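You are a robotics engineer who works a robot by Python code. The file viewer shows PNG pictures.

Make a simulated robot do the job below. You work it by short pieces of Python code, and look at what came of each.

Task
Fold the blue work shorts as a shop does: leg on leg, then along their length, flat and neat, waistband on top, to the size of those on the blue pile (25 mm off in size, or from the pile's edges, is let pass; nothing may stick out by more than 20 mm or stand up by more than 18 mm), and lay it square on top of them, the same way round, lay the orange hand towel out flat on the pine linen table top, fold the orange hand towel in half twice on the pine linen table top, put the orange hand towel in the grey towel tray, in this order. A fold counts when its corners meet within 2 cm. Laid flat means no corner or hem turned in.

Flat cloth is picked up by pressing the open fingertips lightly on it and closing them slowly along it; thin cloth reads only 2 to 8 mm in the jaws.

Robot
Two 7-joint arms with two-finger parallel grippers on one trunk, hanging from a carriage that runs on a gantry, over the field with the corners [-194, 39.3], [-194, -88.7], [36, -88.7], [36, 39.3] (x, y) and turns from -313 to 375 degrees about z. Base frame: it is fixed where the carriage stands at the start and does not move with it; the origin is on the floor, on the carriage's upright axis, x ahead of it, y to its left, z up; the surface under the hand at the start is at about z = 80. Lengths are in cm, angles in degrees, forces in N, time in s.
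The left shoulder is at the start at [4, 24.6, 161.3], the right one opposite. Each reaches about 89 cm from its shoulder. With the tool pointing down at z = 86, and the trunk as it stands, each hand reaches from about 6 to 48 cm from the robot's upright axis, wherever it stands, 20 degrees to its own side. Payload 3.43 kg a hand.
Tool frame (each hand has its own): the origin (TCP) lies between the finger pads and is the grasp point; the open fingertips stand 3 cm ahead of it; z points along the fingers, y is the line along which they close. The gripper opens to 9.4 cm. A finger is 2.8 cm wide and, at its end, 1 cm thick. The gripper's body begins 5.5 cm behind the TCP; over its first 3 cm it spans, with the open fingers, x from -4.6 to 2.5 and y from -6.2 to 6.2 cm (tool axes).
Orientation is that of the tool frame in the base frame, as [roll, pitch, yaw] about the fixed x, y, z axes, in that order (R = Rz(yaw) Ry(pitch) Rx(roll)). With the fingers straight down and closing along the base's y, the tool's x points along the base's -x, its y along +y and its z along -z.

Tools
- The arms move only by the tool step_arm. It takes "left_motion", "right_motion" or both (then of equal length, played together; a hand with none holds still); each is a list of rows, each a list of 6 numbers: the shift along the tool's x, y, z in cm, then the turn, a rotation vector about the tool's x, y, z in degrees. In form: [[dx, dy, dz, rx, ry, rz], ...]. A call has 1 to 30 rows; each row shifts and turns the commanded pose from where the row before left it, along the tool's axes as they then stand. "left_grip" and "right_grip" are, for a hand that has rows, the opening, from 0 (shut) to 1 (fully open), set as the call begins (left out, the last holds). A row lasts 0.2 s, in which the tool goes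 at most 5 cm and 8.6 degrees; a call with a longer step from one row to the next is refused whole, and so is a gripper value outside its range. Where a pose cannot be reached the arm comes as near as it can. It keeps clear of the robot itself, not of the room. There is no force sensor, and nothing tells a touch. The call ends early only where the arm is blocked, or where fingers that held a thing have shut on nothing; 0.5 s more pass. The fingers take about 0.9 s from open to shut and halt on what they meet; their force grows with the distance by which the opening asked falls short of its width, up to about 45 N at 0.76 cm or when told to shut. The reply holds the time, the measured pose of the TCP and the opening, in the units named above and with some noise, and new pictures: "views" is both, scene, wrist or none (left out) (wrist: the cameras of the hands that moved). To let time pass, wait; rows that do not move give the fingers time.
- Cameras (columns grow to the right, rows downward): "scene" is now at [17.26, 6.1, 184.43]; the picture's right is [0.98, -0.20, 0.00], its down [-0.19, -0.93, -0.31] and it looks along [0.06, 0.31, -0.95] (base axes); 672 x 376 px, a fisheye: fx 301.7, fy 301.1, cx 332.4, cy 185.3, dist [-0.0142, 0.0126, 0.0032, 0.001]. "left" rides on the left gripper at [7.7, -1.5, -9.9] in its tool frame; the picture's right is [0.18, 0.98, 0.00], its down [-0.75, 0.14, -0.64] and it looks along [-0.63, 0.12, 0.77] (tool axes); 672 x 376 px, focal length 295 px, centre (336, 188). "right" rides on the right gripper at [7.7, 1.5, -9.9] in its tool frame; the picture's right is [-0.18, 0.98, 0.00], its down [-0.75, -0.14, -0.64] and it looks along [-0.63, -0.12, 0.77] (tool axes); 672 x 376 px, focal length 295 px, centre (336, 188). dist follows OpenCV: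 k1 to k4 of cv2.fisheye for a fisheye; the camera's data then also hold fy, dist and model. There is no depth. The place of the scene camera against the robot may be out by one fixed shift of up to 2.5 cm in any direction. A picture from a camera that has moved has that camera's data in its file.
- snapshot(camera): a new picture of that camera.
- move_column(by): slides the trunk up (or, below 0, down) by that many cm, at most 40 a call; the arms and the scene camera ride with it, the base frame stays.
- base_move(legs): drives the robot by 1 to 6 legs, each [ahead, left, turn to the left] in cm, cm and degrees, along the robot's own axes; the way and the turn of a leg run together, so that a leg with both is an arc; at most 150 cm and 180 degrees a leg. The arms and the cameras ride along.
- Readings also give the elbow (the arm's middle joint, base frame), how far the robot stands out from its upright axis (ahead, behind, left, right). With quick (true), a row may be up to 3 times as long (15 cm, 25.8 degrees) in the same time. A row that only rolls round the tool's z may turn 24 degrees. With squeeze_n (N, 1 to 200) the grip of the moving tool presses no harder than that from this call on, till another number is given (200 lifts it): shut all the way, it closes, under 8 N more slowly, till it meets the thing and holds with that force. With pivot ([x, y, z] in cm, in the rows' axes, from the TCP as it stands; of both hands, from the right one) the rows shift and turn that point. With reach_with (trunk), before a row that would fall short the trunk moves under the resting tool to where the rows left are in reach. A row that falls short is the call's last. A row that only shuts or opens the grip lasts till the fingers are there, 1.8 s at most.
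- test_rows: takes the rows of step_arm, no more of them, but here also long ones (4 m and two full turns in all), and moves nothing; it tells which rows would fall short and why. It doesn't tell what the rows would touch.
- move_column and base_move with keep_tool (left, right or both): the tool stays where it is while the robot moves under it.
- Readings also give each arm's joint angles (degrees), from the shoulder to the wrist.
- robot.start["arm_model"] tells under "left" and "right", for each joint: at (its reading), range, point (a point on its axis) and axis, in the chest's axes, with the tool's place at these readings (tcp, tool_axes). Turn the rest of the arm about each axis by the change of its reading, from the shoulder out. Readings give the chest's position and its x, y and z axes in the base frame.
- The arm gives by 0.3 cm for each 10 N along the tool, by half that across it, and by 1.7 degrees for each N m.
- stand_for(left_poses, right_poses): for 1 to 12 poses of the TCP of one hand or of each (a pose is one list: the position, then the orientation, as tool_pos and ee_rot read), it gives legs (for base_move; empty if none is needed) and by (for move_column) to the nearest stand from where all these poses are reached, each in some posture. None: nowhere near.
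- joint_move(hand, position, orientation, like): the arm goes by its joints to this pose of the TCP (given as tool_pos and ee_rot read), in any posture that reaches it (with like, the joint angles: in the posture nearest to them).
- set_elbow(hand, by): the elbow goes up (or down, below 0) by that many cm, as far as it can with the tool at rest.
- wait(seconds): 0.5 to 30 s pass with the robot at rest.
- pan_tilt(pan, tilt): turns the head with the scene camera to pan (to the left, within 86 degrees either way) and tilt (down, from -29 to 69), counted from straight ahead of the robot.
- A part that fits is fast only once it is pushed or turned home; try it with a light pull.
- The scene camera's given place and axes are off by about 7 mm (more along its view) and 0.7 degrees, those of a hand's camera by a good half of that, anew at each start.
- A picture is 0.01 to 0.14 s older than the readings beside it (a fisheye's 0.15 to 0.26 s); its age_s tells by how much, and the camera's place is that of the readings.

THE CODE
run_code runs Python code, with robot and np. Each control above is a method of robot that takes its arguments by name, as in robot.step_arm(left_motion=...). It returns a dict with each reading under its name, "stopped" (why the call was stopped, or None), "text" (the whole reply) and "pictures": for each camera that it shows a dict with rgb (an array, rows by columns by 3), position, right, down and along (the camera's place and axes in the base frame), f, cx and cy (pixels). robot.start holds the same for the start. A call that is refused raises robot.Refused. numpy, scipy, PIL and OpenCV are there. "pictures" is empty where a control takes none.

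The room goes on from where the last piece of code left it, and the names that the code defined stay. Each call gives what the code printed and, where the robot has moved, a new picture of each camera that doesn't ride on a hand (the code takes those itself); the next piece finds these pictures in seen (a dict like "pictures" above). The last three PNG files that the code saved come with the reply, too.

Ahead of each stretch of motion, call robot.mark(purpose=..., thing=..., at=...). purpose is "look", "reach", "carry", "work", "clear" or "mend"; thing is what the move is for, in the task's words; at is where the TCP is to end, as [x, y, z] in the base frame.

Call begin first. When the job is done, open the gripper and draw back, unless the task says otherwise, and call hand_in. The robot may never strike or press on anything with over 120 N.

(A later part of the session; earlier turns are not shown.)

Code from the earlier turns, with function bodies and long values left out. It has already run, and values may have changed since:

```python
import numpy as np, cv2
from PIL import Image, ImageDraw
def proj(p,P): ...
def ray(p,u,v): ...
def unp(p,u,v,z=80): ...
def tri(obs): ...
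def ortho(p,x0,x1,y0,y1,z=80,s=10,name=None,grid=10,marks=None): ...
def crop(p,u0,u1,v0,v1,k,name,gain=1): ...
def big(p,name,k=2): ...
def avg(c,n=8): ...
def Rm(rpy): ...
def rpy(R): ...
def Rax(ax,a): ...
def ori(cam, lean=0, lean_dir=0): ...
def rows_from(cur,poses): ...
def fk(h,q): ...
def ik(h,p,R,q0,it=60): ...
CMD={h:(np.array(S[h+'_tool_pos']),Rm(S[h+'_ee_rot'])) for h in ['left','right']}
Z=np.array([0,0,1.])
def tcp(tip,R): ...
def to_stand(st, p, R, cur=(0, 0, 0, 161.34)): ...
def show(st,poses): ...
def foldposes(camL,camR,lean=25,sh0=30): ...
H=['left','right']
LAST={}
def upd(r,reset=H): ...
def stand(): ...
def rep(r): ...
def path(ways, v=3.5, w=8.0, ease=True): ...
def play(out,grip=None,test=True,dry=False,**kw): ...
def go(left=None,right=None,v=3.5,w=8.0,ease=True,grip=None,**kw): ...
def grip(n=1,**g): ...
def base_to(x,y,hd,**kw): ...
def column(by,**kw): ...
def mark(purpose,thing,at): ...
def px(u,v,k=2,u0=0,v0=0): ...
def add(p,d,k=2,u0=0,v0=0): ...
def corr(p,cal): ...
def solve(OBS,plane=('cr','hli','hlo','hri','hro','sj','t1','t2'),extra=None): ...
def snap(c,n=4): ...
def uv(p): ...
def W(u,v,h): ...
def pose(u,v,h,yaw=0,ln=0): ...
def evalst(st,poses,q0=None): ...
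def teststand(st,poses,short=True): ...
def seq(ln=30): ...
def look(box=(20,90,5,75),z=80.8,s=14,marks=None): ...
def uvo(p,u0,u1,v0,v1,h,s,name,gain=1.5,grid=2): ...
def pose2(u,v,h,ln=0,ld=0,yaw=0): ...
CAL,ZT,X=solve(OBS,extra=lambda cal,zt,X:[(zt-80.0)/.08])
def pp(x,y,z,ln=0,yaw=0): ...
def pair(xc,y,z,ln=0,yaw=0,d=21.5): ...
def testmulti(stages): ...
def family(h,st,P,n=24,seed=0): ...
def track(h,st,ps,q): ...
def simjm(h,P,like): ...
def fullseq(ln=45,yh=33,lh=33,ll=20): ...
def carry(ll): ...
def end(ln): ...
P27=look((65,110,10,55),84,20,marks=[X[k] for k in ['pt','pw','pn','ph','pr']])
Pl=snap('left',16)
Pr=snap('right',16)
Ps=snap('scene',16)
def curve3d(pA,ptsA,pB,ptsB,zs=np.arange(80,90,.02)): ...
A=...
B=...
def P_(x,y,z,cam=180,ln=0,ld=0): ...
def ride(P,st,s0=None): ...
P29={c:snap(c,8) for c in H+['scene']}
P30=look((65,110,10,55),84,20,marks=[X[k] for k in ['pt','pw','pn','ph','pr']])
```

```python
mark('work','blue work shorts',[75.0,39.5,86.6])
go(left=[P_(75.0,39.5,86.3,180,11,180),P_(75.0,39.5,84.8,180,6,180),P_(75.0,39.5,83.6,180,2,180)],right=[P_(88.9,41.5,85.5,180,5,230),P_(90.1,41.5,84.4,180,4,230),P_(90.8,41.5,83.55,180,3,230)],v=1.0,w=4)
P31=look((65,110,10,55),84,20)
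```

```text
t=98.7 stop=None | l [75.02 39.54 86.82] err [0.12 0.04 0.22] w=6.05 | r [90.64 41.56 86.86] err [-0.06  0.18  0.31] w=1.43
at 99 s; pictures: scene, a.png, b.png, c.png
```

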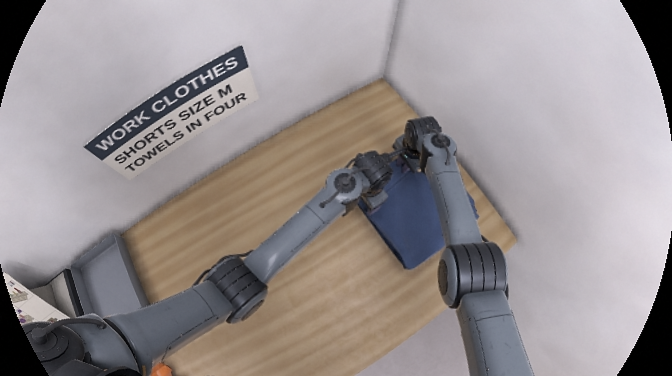

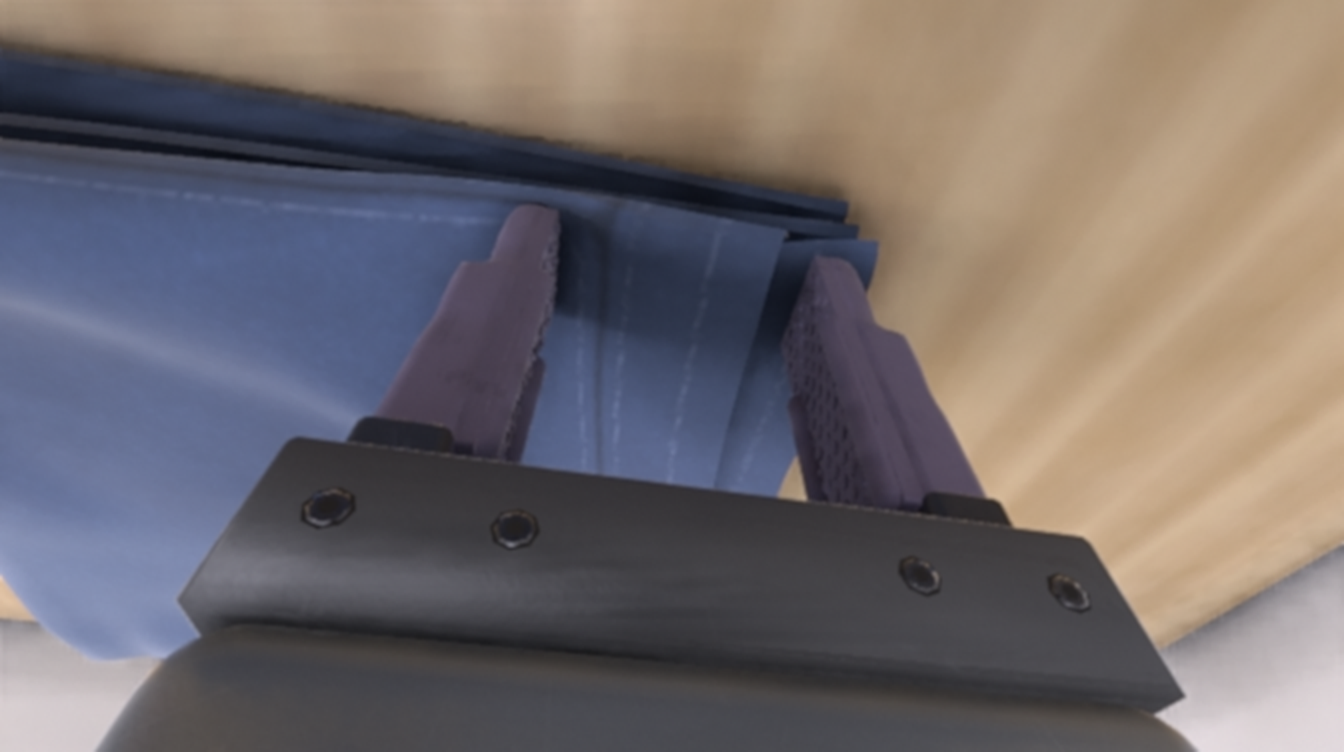

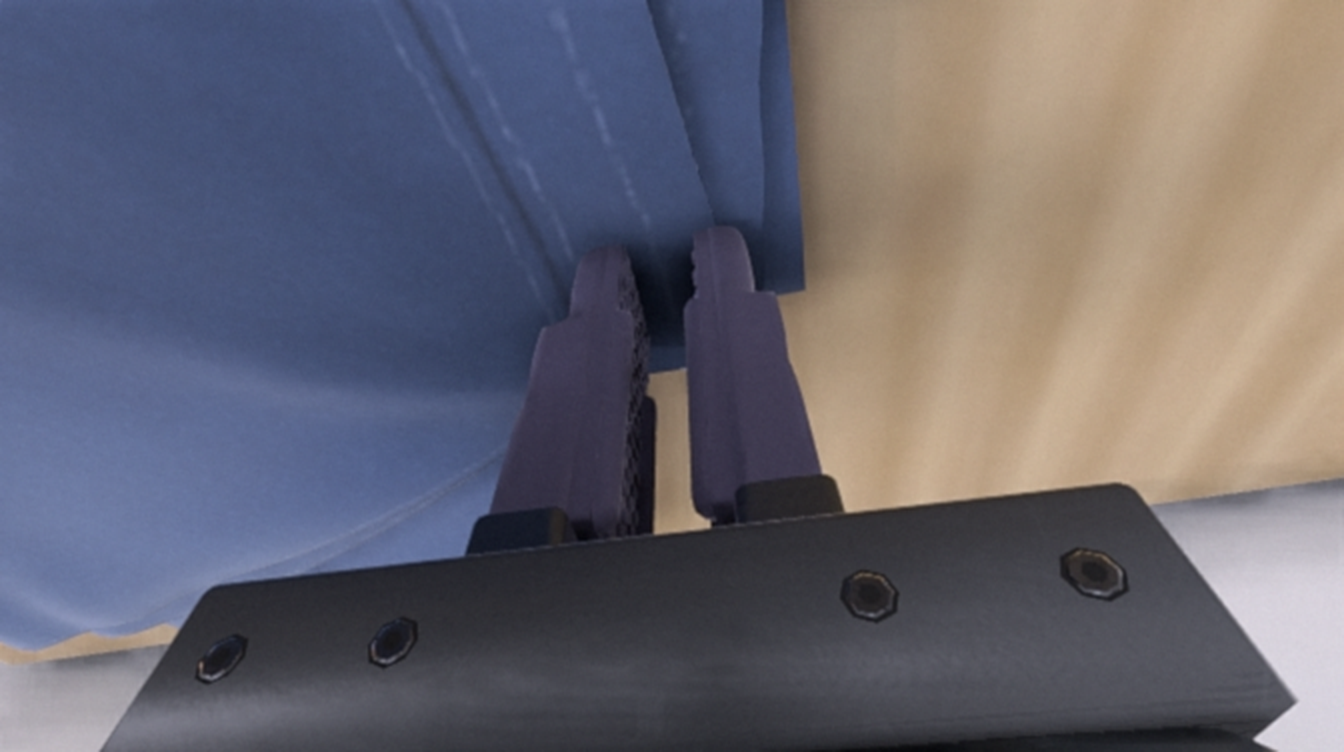

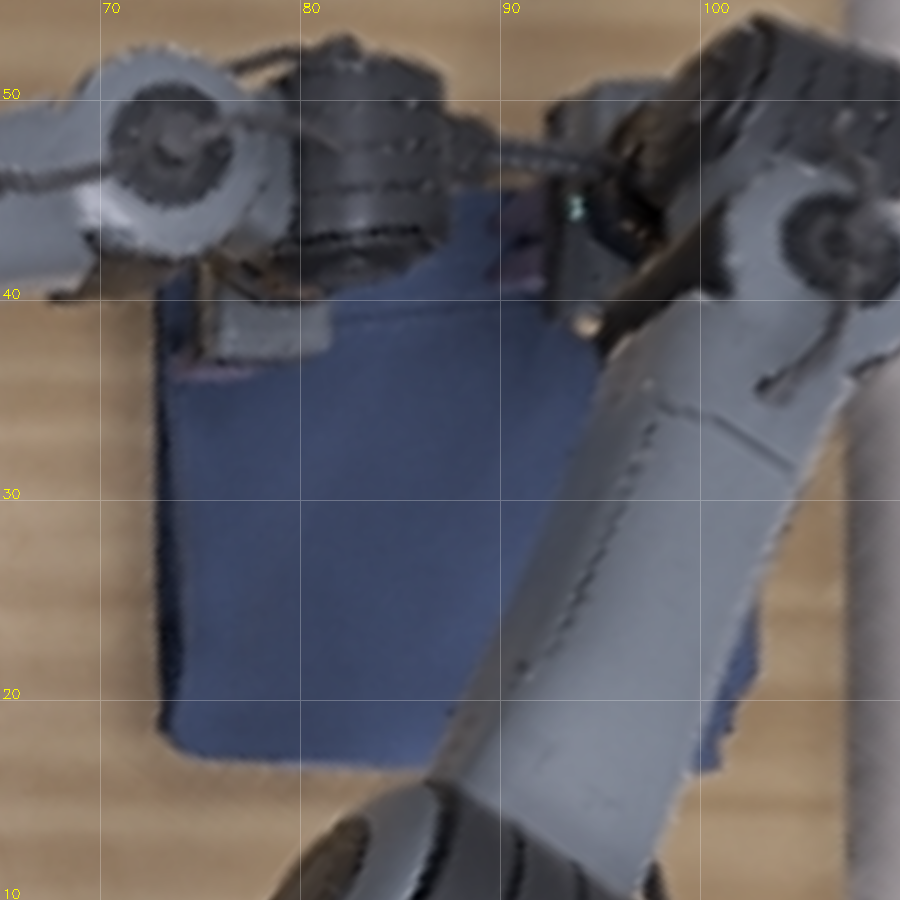

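```python
r=robot.wait(seconds=3); upd(r,reset=[])
mark('clear','blue work shorts',[74.4,39.5,91.4])
go(left=[P_(75.0,39.5,86.3,180,8,180),P_(75.0,39.5,88.5,180,12,180)],right=[P_(90.8,41.5,86.3,180,4,230),P_(89.6,41.8,88.5,180,6,230)],v=1.6,w=6)
P32=look((65,110,10,55),84,20)
```

```text
t=103.1 stop=None | l [74.42 39.53 91.44] err [0.04 0.03 0.01] w=6.05 | r [89.41 41.51 91.44] err [ 0.01 -0.05 -0.04] w=1.43
at 103 s; pictures: scene, a.png, b.png, c.png
```

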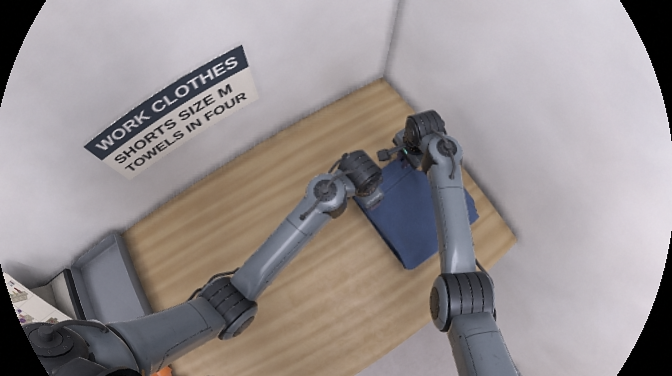

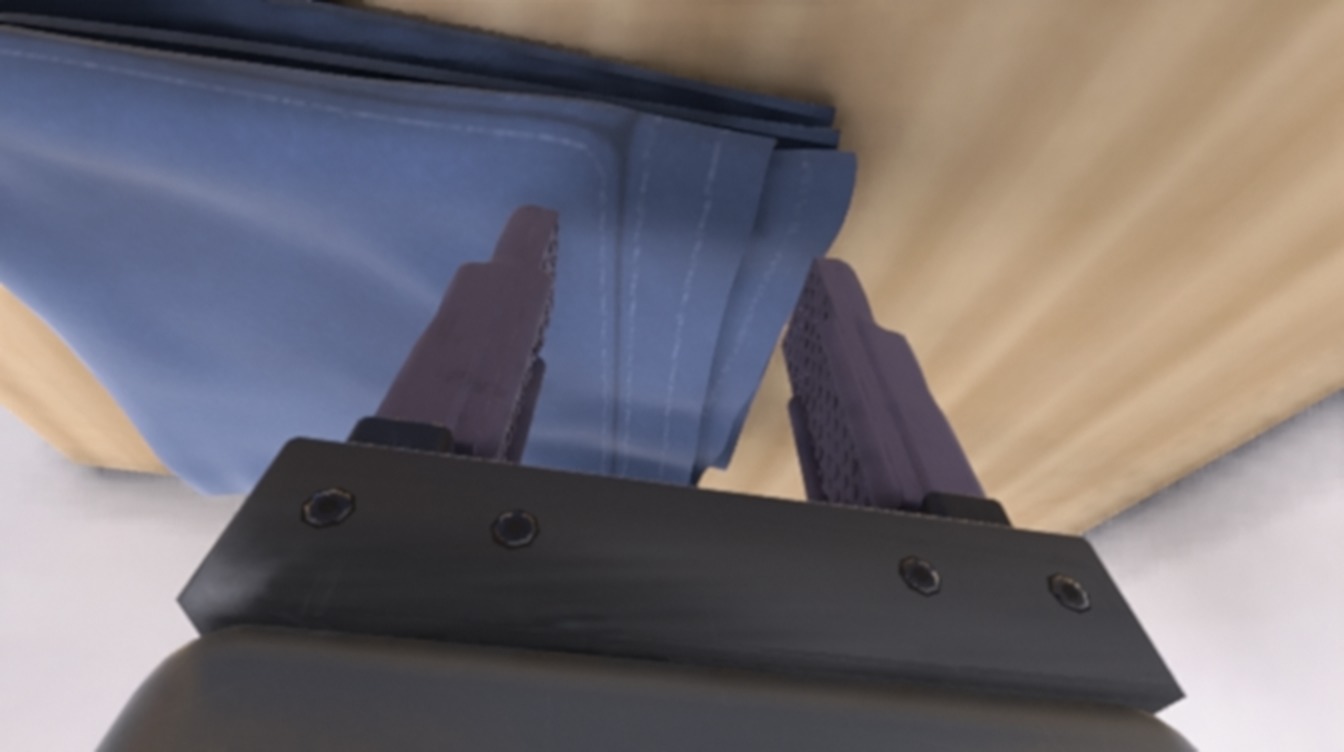

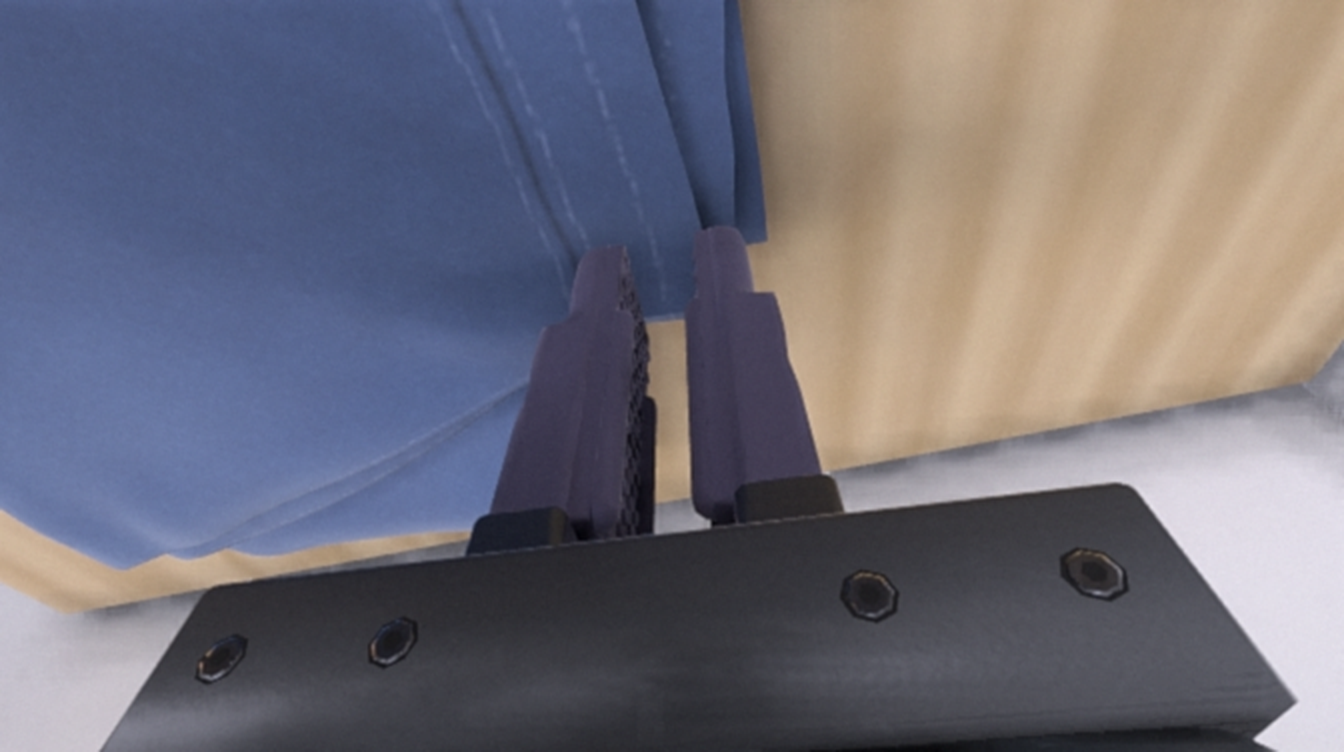

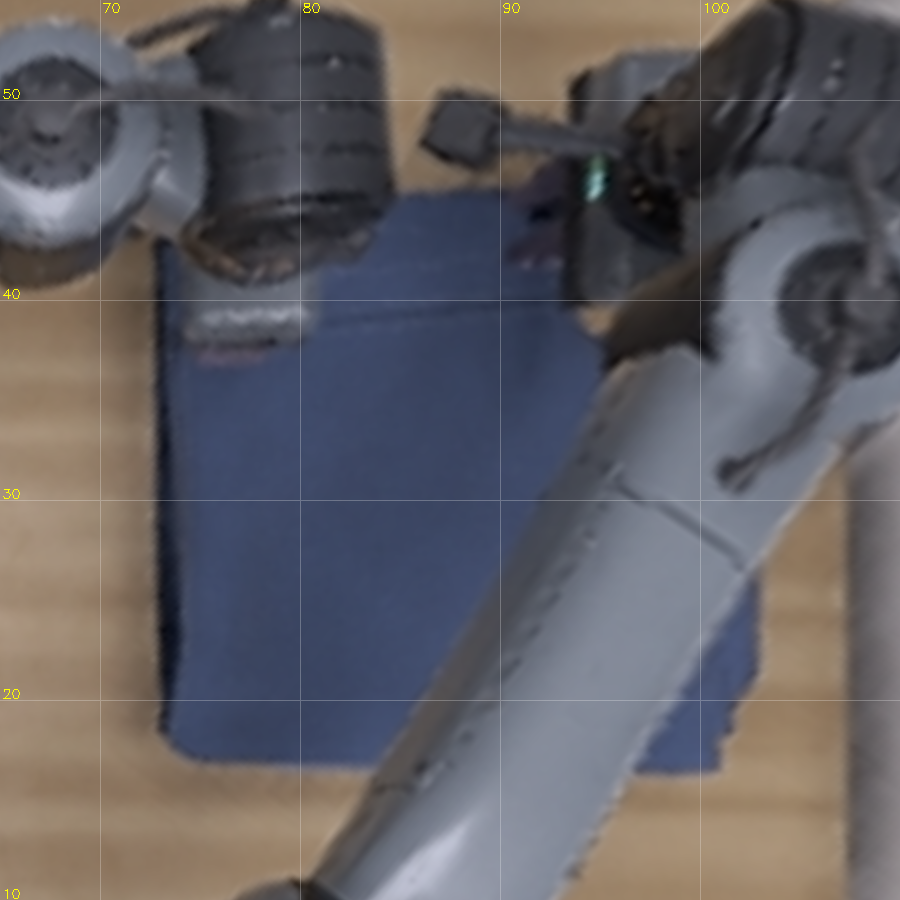

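```python
from scipy.ndimage import gaussian_filter, uniform_filter
def bluemask(p):
    im=p['rgb'].astype(float); m=(im[...,2]>im[...,0]*1.33)&(im[...,1]>im[...,0]*1.1)
    return cv2.erode(m.astype(np.uint8),np.ones((5,5),np.uint8))
def sweep(ps,box,zs,s=8,win=2.5,maskf=bluemask,hp=(.7,3)):
    x0,x1,y0_,y1=box; xs=x0+(np.arange(int((x1-x0)*s))+.5)/s; ys=y1-(np.arange(int((y1-y0_)*s))+.5)/s; A,B=np.meshgrid(xs,ys)
    G=[np.log(p['rgb'].astype(np.float32).sum(2)+20) for p in ps]; M=[maskf(p).astype(np.float32) for p in ps]; sc=[]; k=win*s/2.5
    for z in zs:
        I=[];Mm=[]
        for p,g,m in zip(ps,G,M):
            q=np.nan_to_num(proj(p,np.stack([A,B,np.full_like(A,z)],-1)),nan=-99).astype(np.float32)
            w=cv2.remap(g,q[...,0],q[...,1],cv2.INTER_LINEAR); mm=(cv2.remap(m,q[...,0],q[...,1],cv2.INTER_LINEAR)>.99).astype(np.float32)
            f=lambda sg: cv2.GaussianBlur(w*mm,(0,0),sg)/(cv2.GaussianBlur(mm,(0,0),sg)+1e-4)
            I.append(np.tanh((f(hp[0])-f(hp[1]))/.012)*mm); Mm.append(mm)
        num=0;den=0
        for i in range(len(ps)):
            for j in range(i):
                m=Mm[i]*Mm[j]; b=lambda a: cv2.GaussianBlur(a.astype(np.float32),(0,0),k); wt=b(m)
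                num=num+wt*b(I[i]*I[j]*m)/np.sqrt(b(I[i]**2*m)*b(I[j]**2*m)+1e-10); den=den+wt
        sc.append(num/(den+.5))
    sc=np.array(sc); return np.array(zs)[sc.argmax(0)],sc.max(0),xs,ys
def showz(zm,cf,xs,ys,z0,z1,name,th=.15,k=3):
    c=cv2.applyColorMap((np.clip((zm-z0)/(z1-z0),0,1)*255).astype(np.uint8),cv2.COLORMAP_TURBO)[...,::-1].copy(); c[cf<th]=0
    c=cv2.resize(c,None,fx=k,fy=k,interpolation=cv2.INTER_NEAREST); s=1/(xs[1]-xs[0])
    for x in np.arange(np.ceil(xs[0]/2.5)*2.5,xs[-1],2.5):
        for y in np.arange(np.ceil(ys[-1]/2.5)*2.5,ys[0],2.5):
            i=int((ys[0]-y)*s); j=int((x-xs[0])*s)
            if cf[i,j]>th: cv2.putText(c,'%.1f'%(zm[i,j]-80),(j*k-12,i*k+4),0,.42,(255,255,255),1)
    for x in np.arange(np.ceil(xs[0]/5)*5,xs[-1],5): cv2.putText(c,'%d'%x,(int((x-xs[0])*s*k)-8,12),0,.45,(255,255,0),1)
    for y in np.arange(np.ceil(ys[-1]/5)*5,ys[0],5): cv2.putText(c,'%d'%y,(2,int((ys[0]-y)*s*k)+4),0,.45,(255,255,0),1)
    Image.fromarray(c).save(name)
zs=np.arange(82.5,88.5,.1)
res=sweep([Pl,P29['left'],P30['left'],Pr,P29['right'],P30['right']],(70,108,13,49),zs)
showz(*res,83,87.5,'a.png')
big(P29['left'],'b.png'); big(P29['right'],'c.png')
```

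```text
at 103 s; pictures: a.png, b.png, c.png
```

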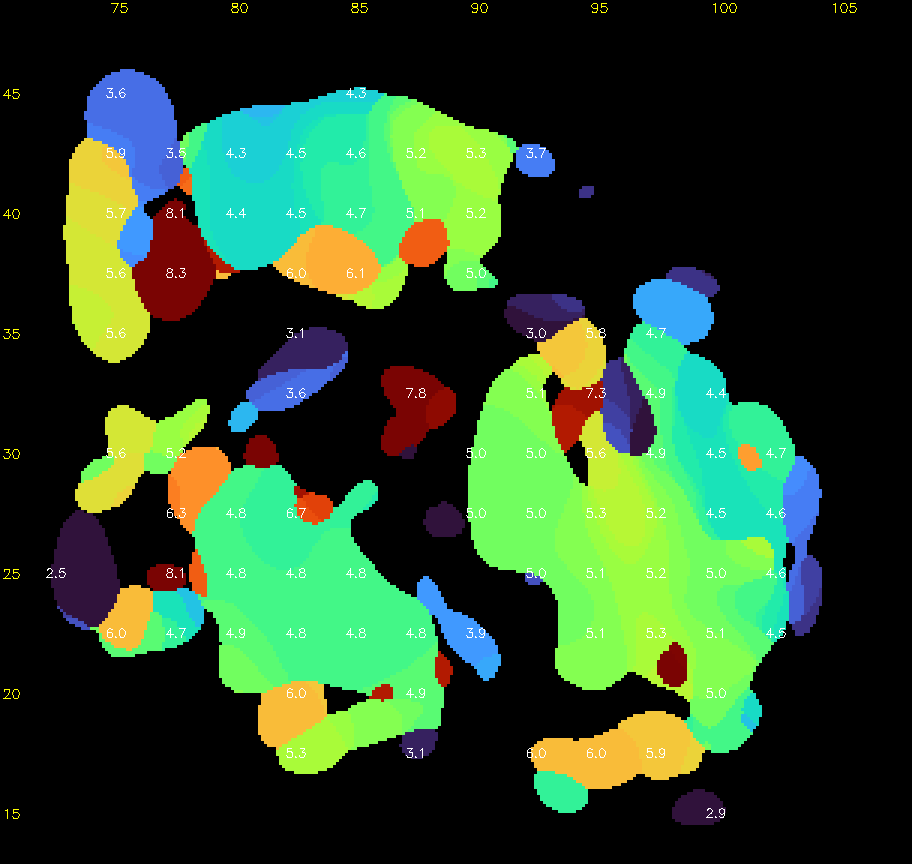

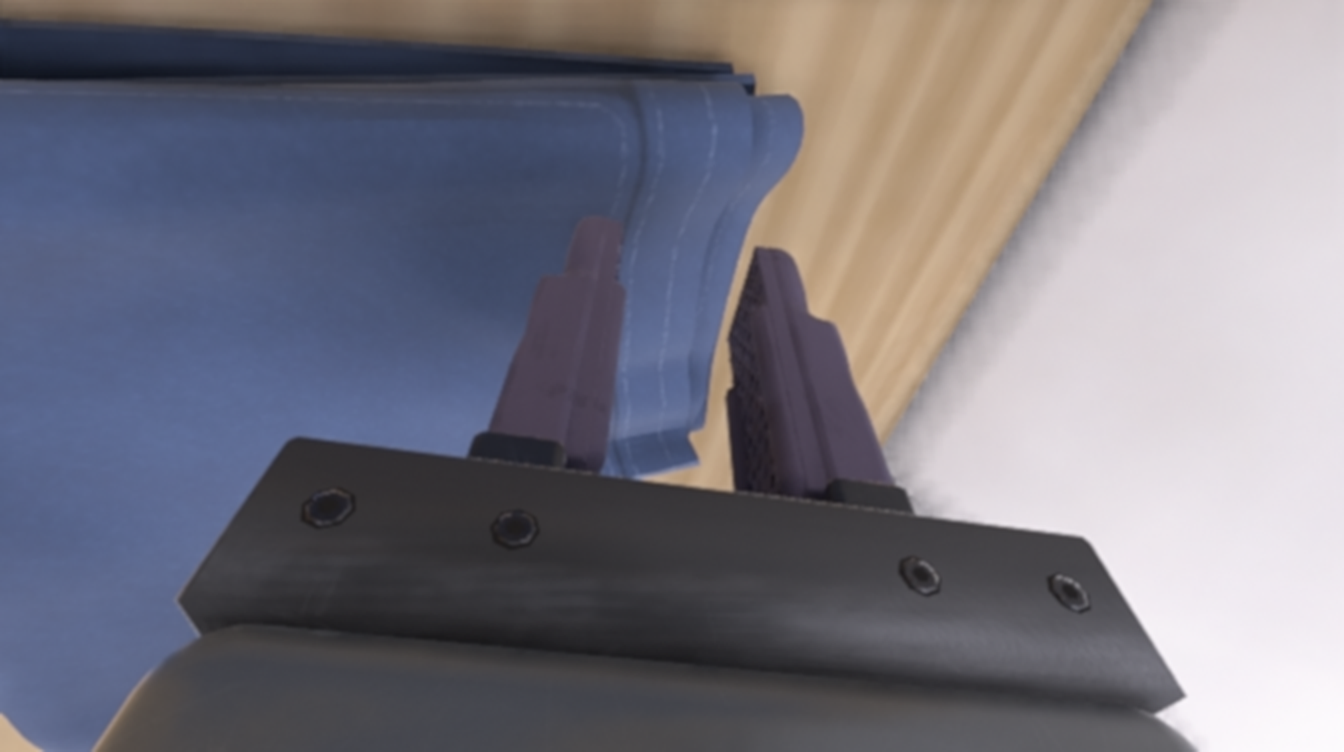

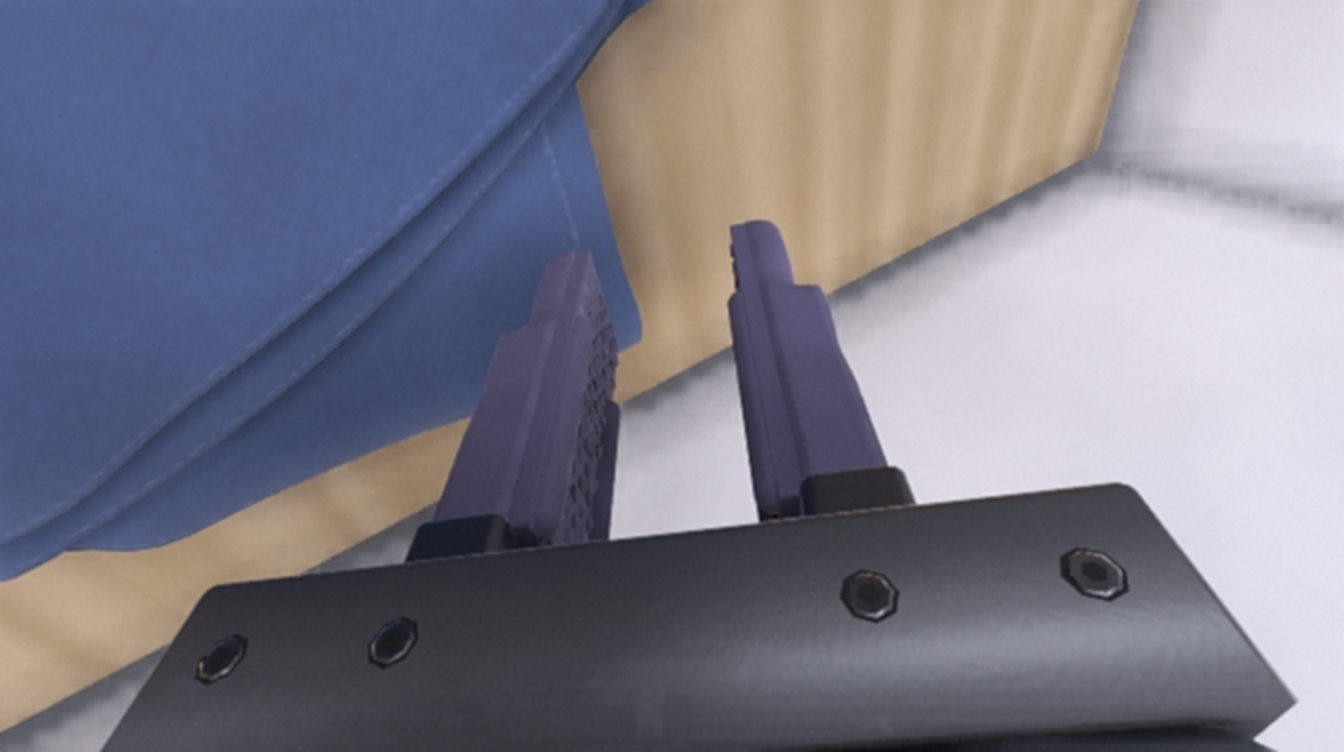

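```python
def aty(p,u,v,y):
    d=ray(p,u,v); o=p['position']; return o+d*(y-o[1])/d[1]
for nm,p,pts in [('L32',P32['left'],[(2,288),(50,325),(100,380),(140,445),(175,478),(205,494)]),('L31',P31['left'],[(2,575),(30,615),(60,643),(90,658)]),('R32',P32['right'],[(2,512),(40,538),(90,562),(125,569)]),('L29',P29['left'],[(2,712),(20,735),(45,750)])]:
    for q in pts: print(nm,q,[np.round(aty(p,*px(*q),y),1)[[0,2]] for y in (16.8,17.5,18.2)])
crop(Pl,280,420,25,180,6,'a.png',1.4)
crop(Pr,260,400,0,150,6,'b.png',1.4)
```

```text
L32 (2, 288) [array([83.3, 85.4]), array([82.7, 85.9]), array([82.1, 86.3])]
L32 (50, 325) [array([85.6, 85.1]), array([84.9, 85.6]), array([84.2, 86. ])]
L32 (100, 380) [array([89. , 85.1]), array([88.2, 85.6]), array([87.5, 86.1])]
L32 (140, 445) [array([93.2, 85.9]), array([92.3, 86.3]), array([91.3, 86.8])]
L32 (175, 478) [array([96.6, 85.8]), array([95.6, 86.3]), array([94.6, 86.7])]
L32 (205, 494) [array([99.6, 85.3]), array([98.4, 85.7]), array([97.3, 86.2])]
L31 (2, 575) [array([91.9, 85.3]), array([91.1, 85.7]), array([90.3, 86. ])]
L31 (30, 615) [array([94.4, 85.6]), array([93.5, 86. ]), array([92.6, 86.4])]
L31 (60, 643) [array([96.9, 85.7]), array([95.9, 86. ]), array([94.9, 86.4])]
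L31 (90, 658) [array([99.2, 85.4]), array([98.1, 85.8]), array([97.1, 86.1])]
R32 (2, 512) [array([94.8, 86.2]), array([94.4, 86.6]), array([94., 87.])]
R32 (40, 538) [array([96.4, 86.3]), array([95.9, 86.7]), array([95.5, 87.1])]
R32 (90, 562) [array([98.4, 86.2]), array([97.9, 86.6]), array([97.5, 87. ])]
R32 (125, 569) [array([99.8, 85.7]), array([99.3, 86.1]), array([98.8, 86.6])]
L29 (2, 712) [array([92.9, 86. ]), array([91.4, 86.9]), array([89.9, 87.9])]
L29 (20, 735) [array([94.1, 86.3]), array([92.6, 87.2]), array([91. , 88.1])]
L29 (45, 750) [array([95.8, 86.2]), array([94.1, 87.2]), array([92.5, 88.1])]
at 103 s; pictures: a.png, b.png
```

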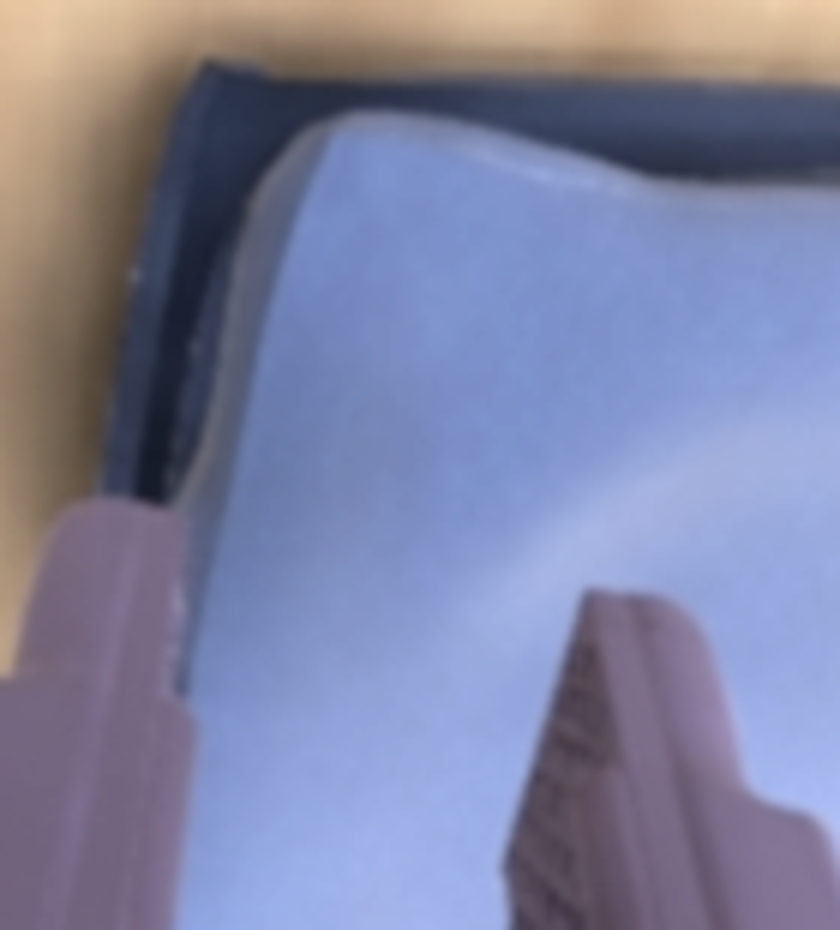

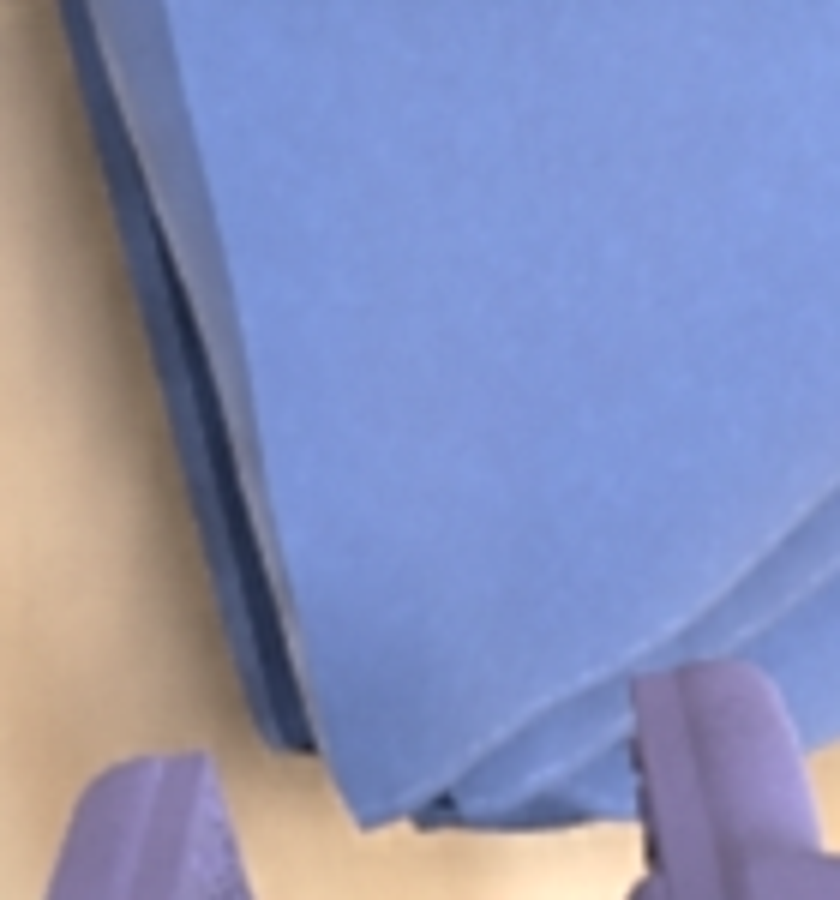

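```python
a=path({'left':[P_(75.2,29,87.8,180,10,180),P_(75.2,29,84.05,180,4,180)],'right':[P_(95.5,18.4,88,270,0,0),P_(95.5,18.4,84.25,270,0,0)]},v=[3.5,1.3],w=8)
try:
    play(a,dry=True)
    print(teststand(stand(),[(P_(75.2,29,87.8,180,10,180),P_(95.5,18.4,88,270)),(P_(75.2,29,84.05,180,4,180),P_(95.5,18.4,84.25,270)),(P_(74,30,89,190,6,180),P_(95,18.4,88.5,270)),(P_(58,36,95,221,0,0),P_(78.5,18.4,88.5,270)),(P_(56,37,96,221,0,0),P_(78.5,18.4,84.25,270))]))
except Exception as e: print(e)
```

```text
16 rows: every row is in reach
left : row 5 (row 5: joint 5, 7 at its end (1 is at the shoulder); short by 2.5 cm and 0.0 degrees
at 103 s; pictures: scene
```

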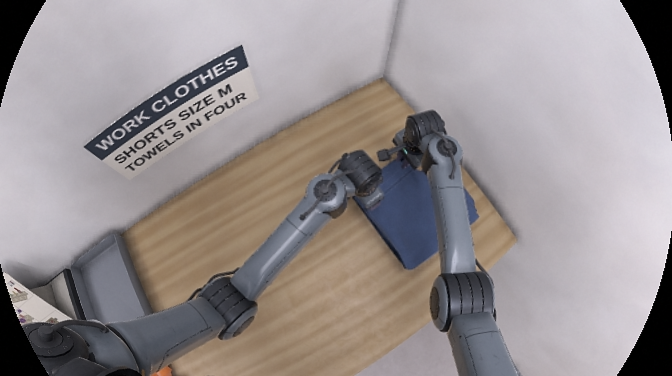

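```python
def hold(o,n): return {h:o[h]+[o[h][-1]]*n for h in o}
mark('work','blue work shorts',[95.5,18.4,87.25])
play(hold(a,7),grip={'right':6.0})
b=path({'left':[P_(74.6,29.5,88.3,185,6,180),P_(63,40,91,215),P_(60,43,92,221)],'right':[P_(95.2,18.4,88.3,270),P_(78.5,18.4,88.3,270),P_(78.5,18.4,84.25,270)]},v=[2,3.5,1.3])
mark('work','blue work shorts',[78.5,18.4,87.25])
play(hold(b,7))
P33=look((65,110,10,55),84.5,20)
```

```text
t=109.3 stop=None | l [75.12 29.   87.15] err [0.13 0.   0.11] w=6.05 | r [95.53 18.3  87.25] err [ 0.03 -0.1   0.  ] w=5.98
t=116.2 stop=None | l [60.05 43.02 94.94] err [ 0.05  0.02 -0.06] w=6.05 | r [78.51 18.29 87.29] err [ 0.01 -0.11  0.04] w=5.98
at 116 s; pictures: scene, a.png, b.png, c.png
```

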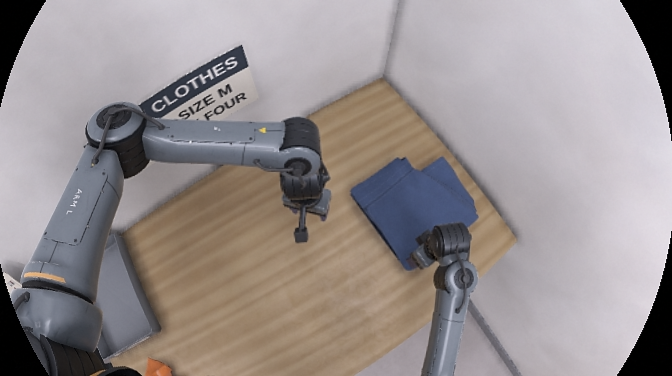

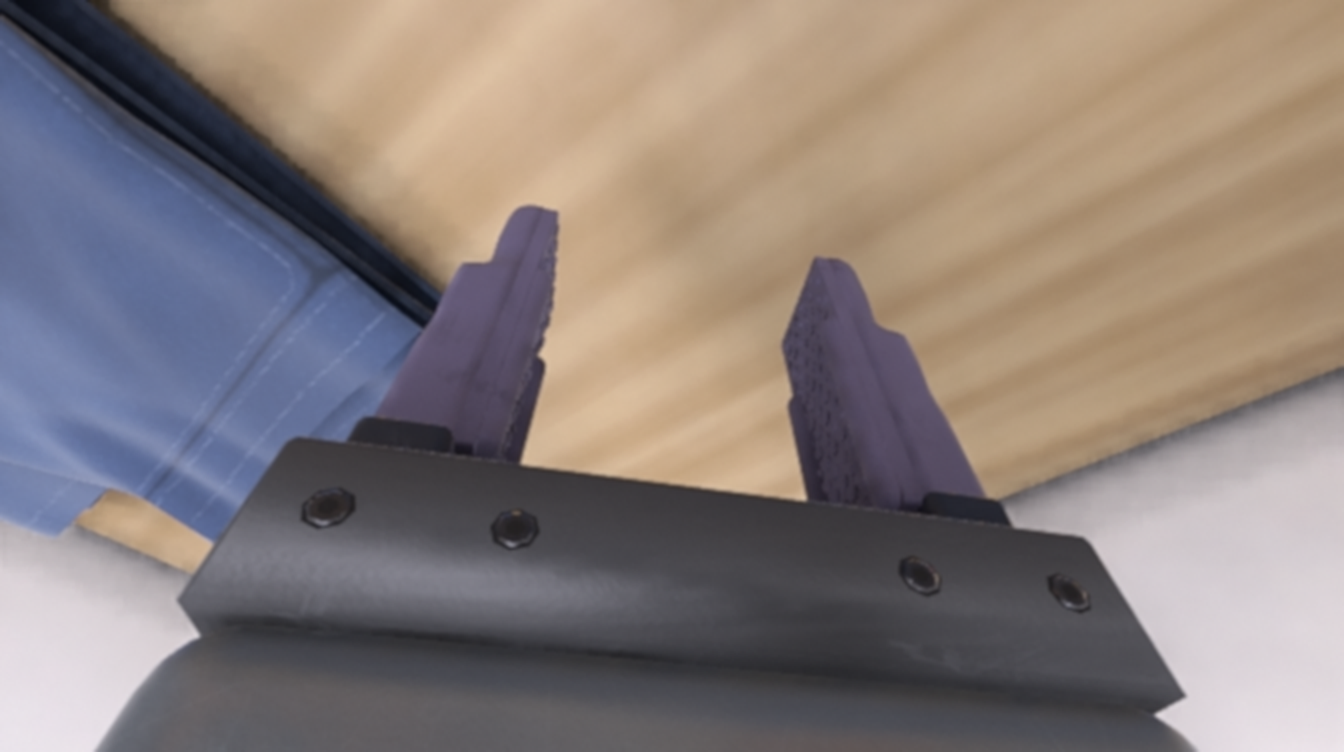

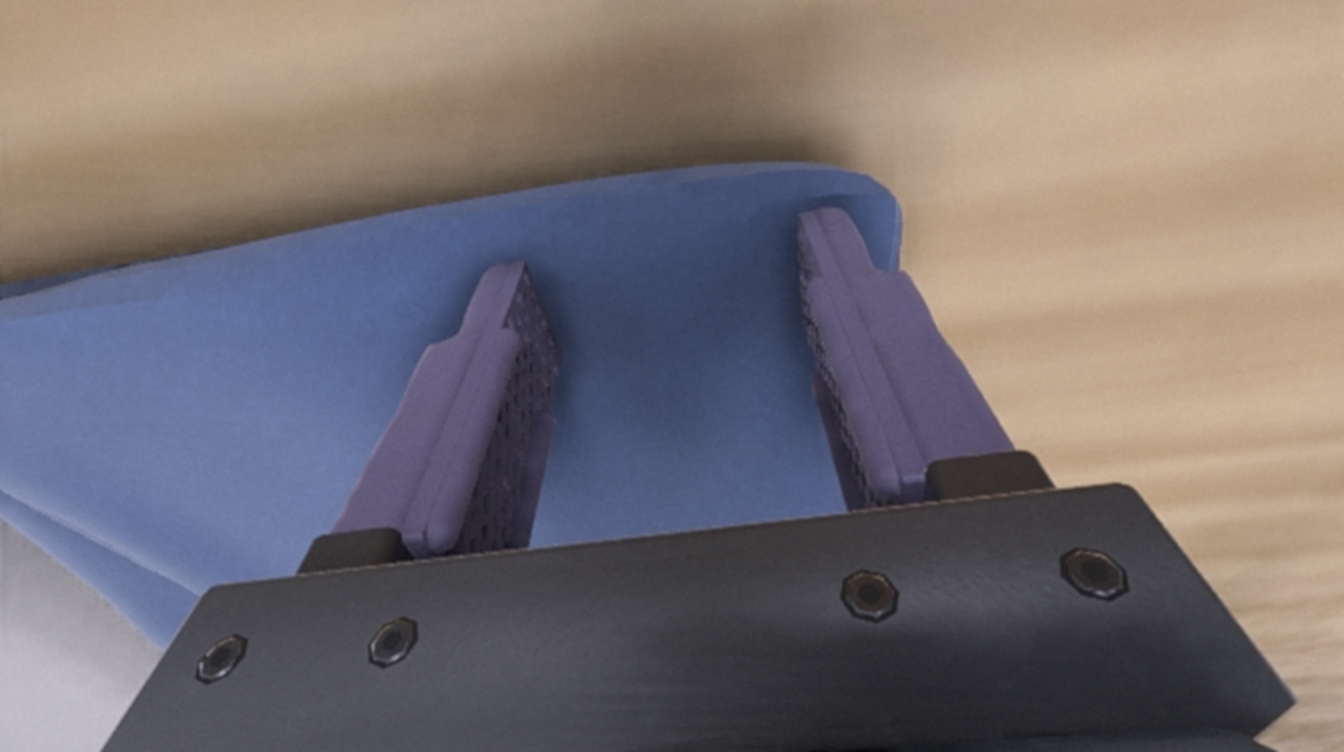

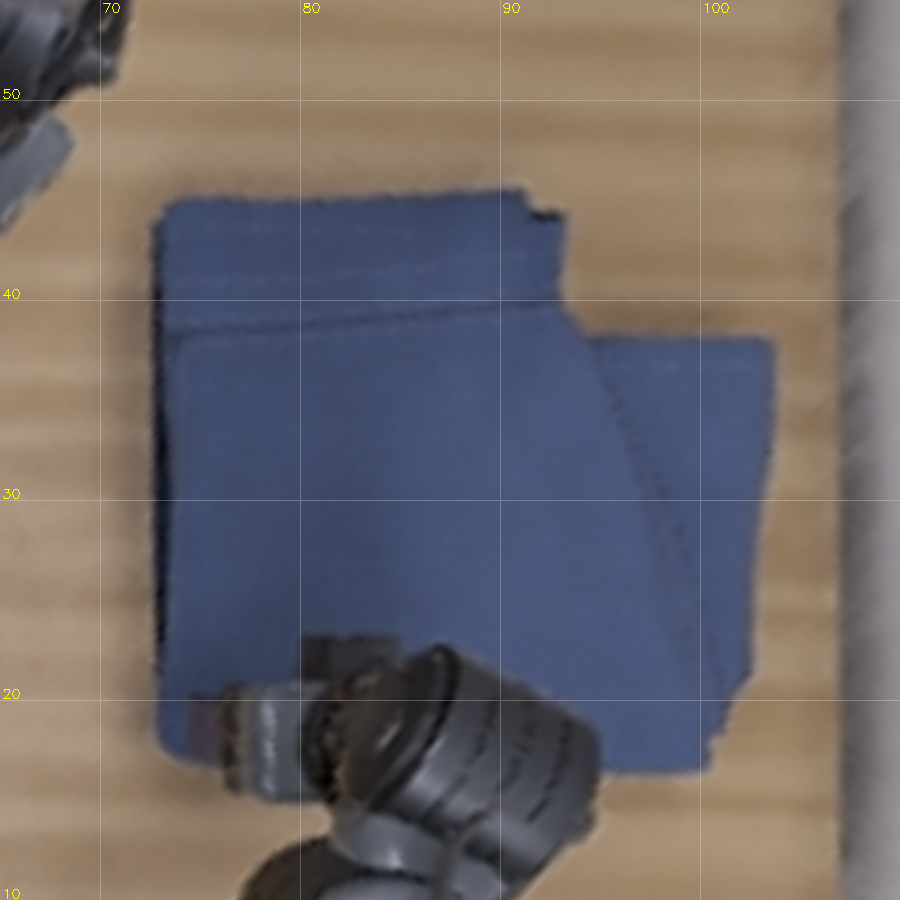

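```python
mark('clear','blue work shorts',[76,12,98])
go(right=[P_(78.5,18.4,87,270),P_(80,16.5,93,270)],v=2.5)
Q1={c:snap(c,12) for c in H+['scene']}
go(right=[P_(73,13,95,255)],v=3)
Q2={c:snap(c,12) for c in H+['scene']}
res=sweep([Q1['right'],Q2['right']],(70,108,13,49),np.arange(82.5,88.5,.1),win=2.2)
showz(*res,83,87.5,'a.png')
big(Q2['right'],'b.png')
ortho(Q2['scene'],65,110,10,55,84.5,20,'c.png',grid=5,marks=[X[k] for k in ['pt','pw','pn','ph','ph2','pr']])
print(LAST['text'])
```

```text
t=117.6 stop=None | l [60.04 43.05 94.94] err [ 0.04  0.05 -0.06] w=6.05 | r [80.01 16.42 95.9 ] err [ 0.01 -0.08 -0.1 ] w=5.98
Traceback (most recent call last):
  File "code77", line 5, in <module>
    go(right=[P_(73,13,95,255)],v=3)
    ~~^^^^^^^^^^^^^^^^^^^^^^^^^^^^^^
RuntimeError: right hand would fall short: row 3, 4 (row 3: the arm would meet the robot's body; short by 2.6 cm and 5.0 degrees; another posture of the arm reaches the last pose; with reach_with the robot looks for a place from which the rows are in reach)
at 118 s; pictures: scene
```

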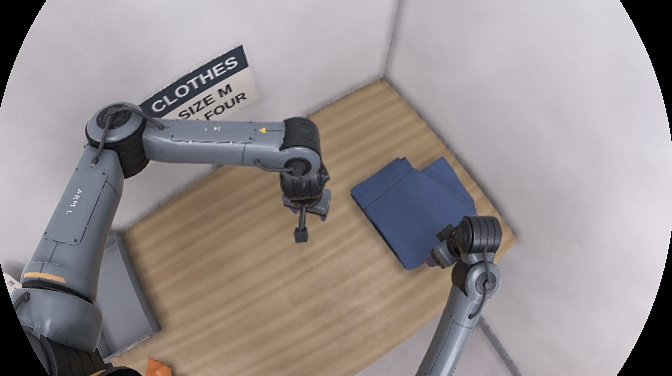

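```python
mark('clear','blue work shorts',[80,16.5,108])
column(12)
Q2={c:snap(c,12) for c in H+['scene']}
res=sweep([Q1['right'],Q2['right']],(70,108,13,49),np.arange(82.5,88.5,.1),win=2.2)
showz(*res,83,87.5,'a.png')
big(Q1['right'],'b.png')
ortho(Q2['scene'],65,110,10,55,84.5,20,'c.png',grid=5,marks=[X[k] for k in ['pt','pw','pn','ph','ph2','pr']])
print(LAST['text'])
```

```text
t=119.7 stop=None | l [ 60.01  42.97 106.91] err [0. 0. 0.] w=6.05 | r [ 79.97  16.4  107.82] err [0. 0. 0.] w=5.98
stand [ 35.7   7.9  41.3 152.9]
clock: 119.7
left_tool_pos: [60.01, 42.97, 106.91]
left_ee_rot: [180.0, -0.1, -138.9]
left_gripper_width: 6.05
left_joint angles: [73.7, 25.0, -104.0, 96.6, -70.8, -16.9, 160.3]
left_elbow: [37.71, 57.8, 143.2]
right_tool_pos: [79.97, 16.4, 107.82]
right_ee_rot: [-179.9, 0.0, -89.9]
right_gripper_width: 5.98
right_joint angles: [-5.6, -6.1, 4.8, 113.3, -18.6, -108.0, -36.4]
right_elbow: [52.6, -5.6, 119.1]
trunk travel left (down, up): [-68.2, 9.9]
robot x, y, heading: [36.08, 7.91, 41.1]
stands out: [50.0, 9.0, 43.0, 31.0]
chest position: [35.7, 7.88, 152.92]
chest axes: [[0.7509, 0.6604, 0.0], [-0.6604, 0.7509, 0.0], [0.0, 0.0, 1.0]]
head pan, tilt: [15.0, 68.7]
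at 120 s; pictures: scene, a.png, b.png, c.png
```

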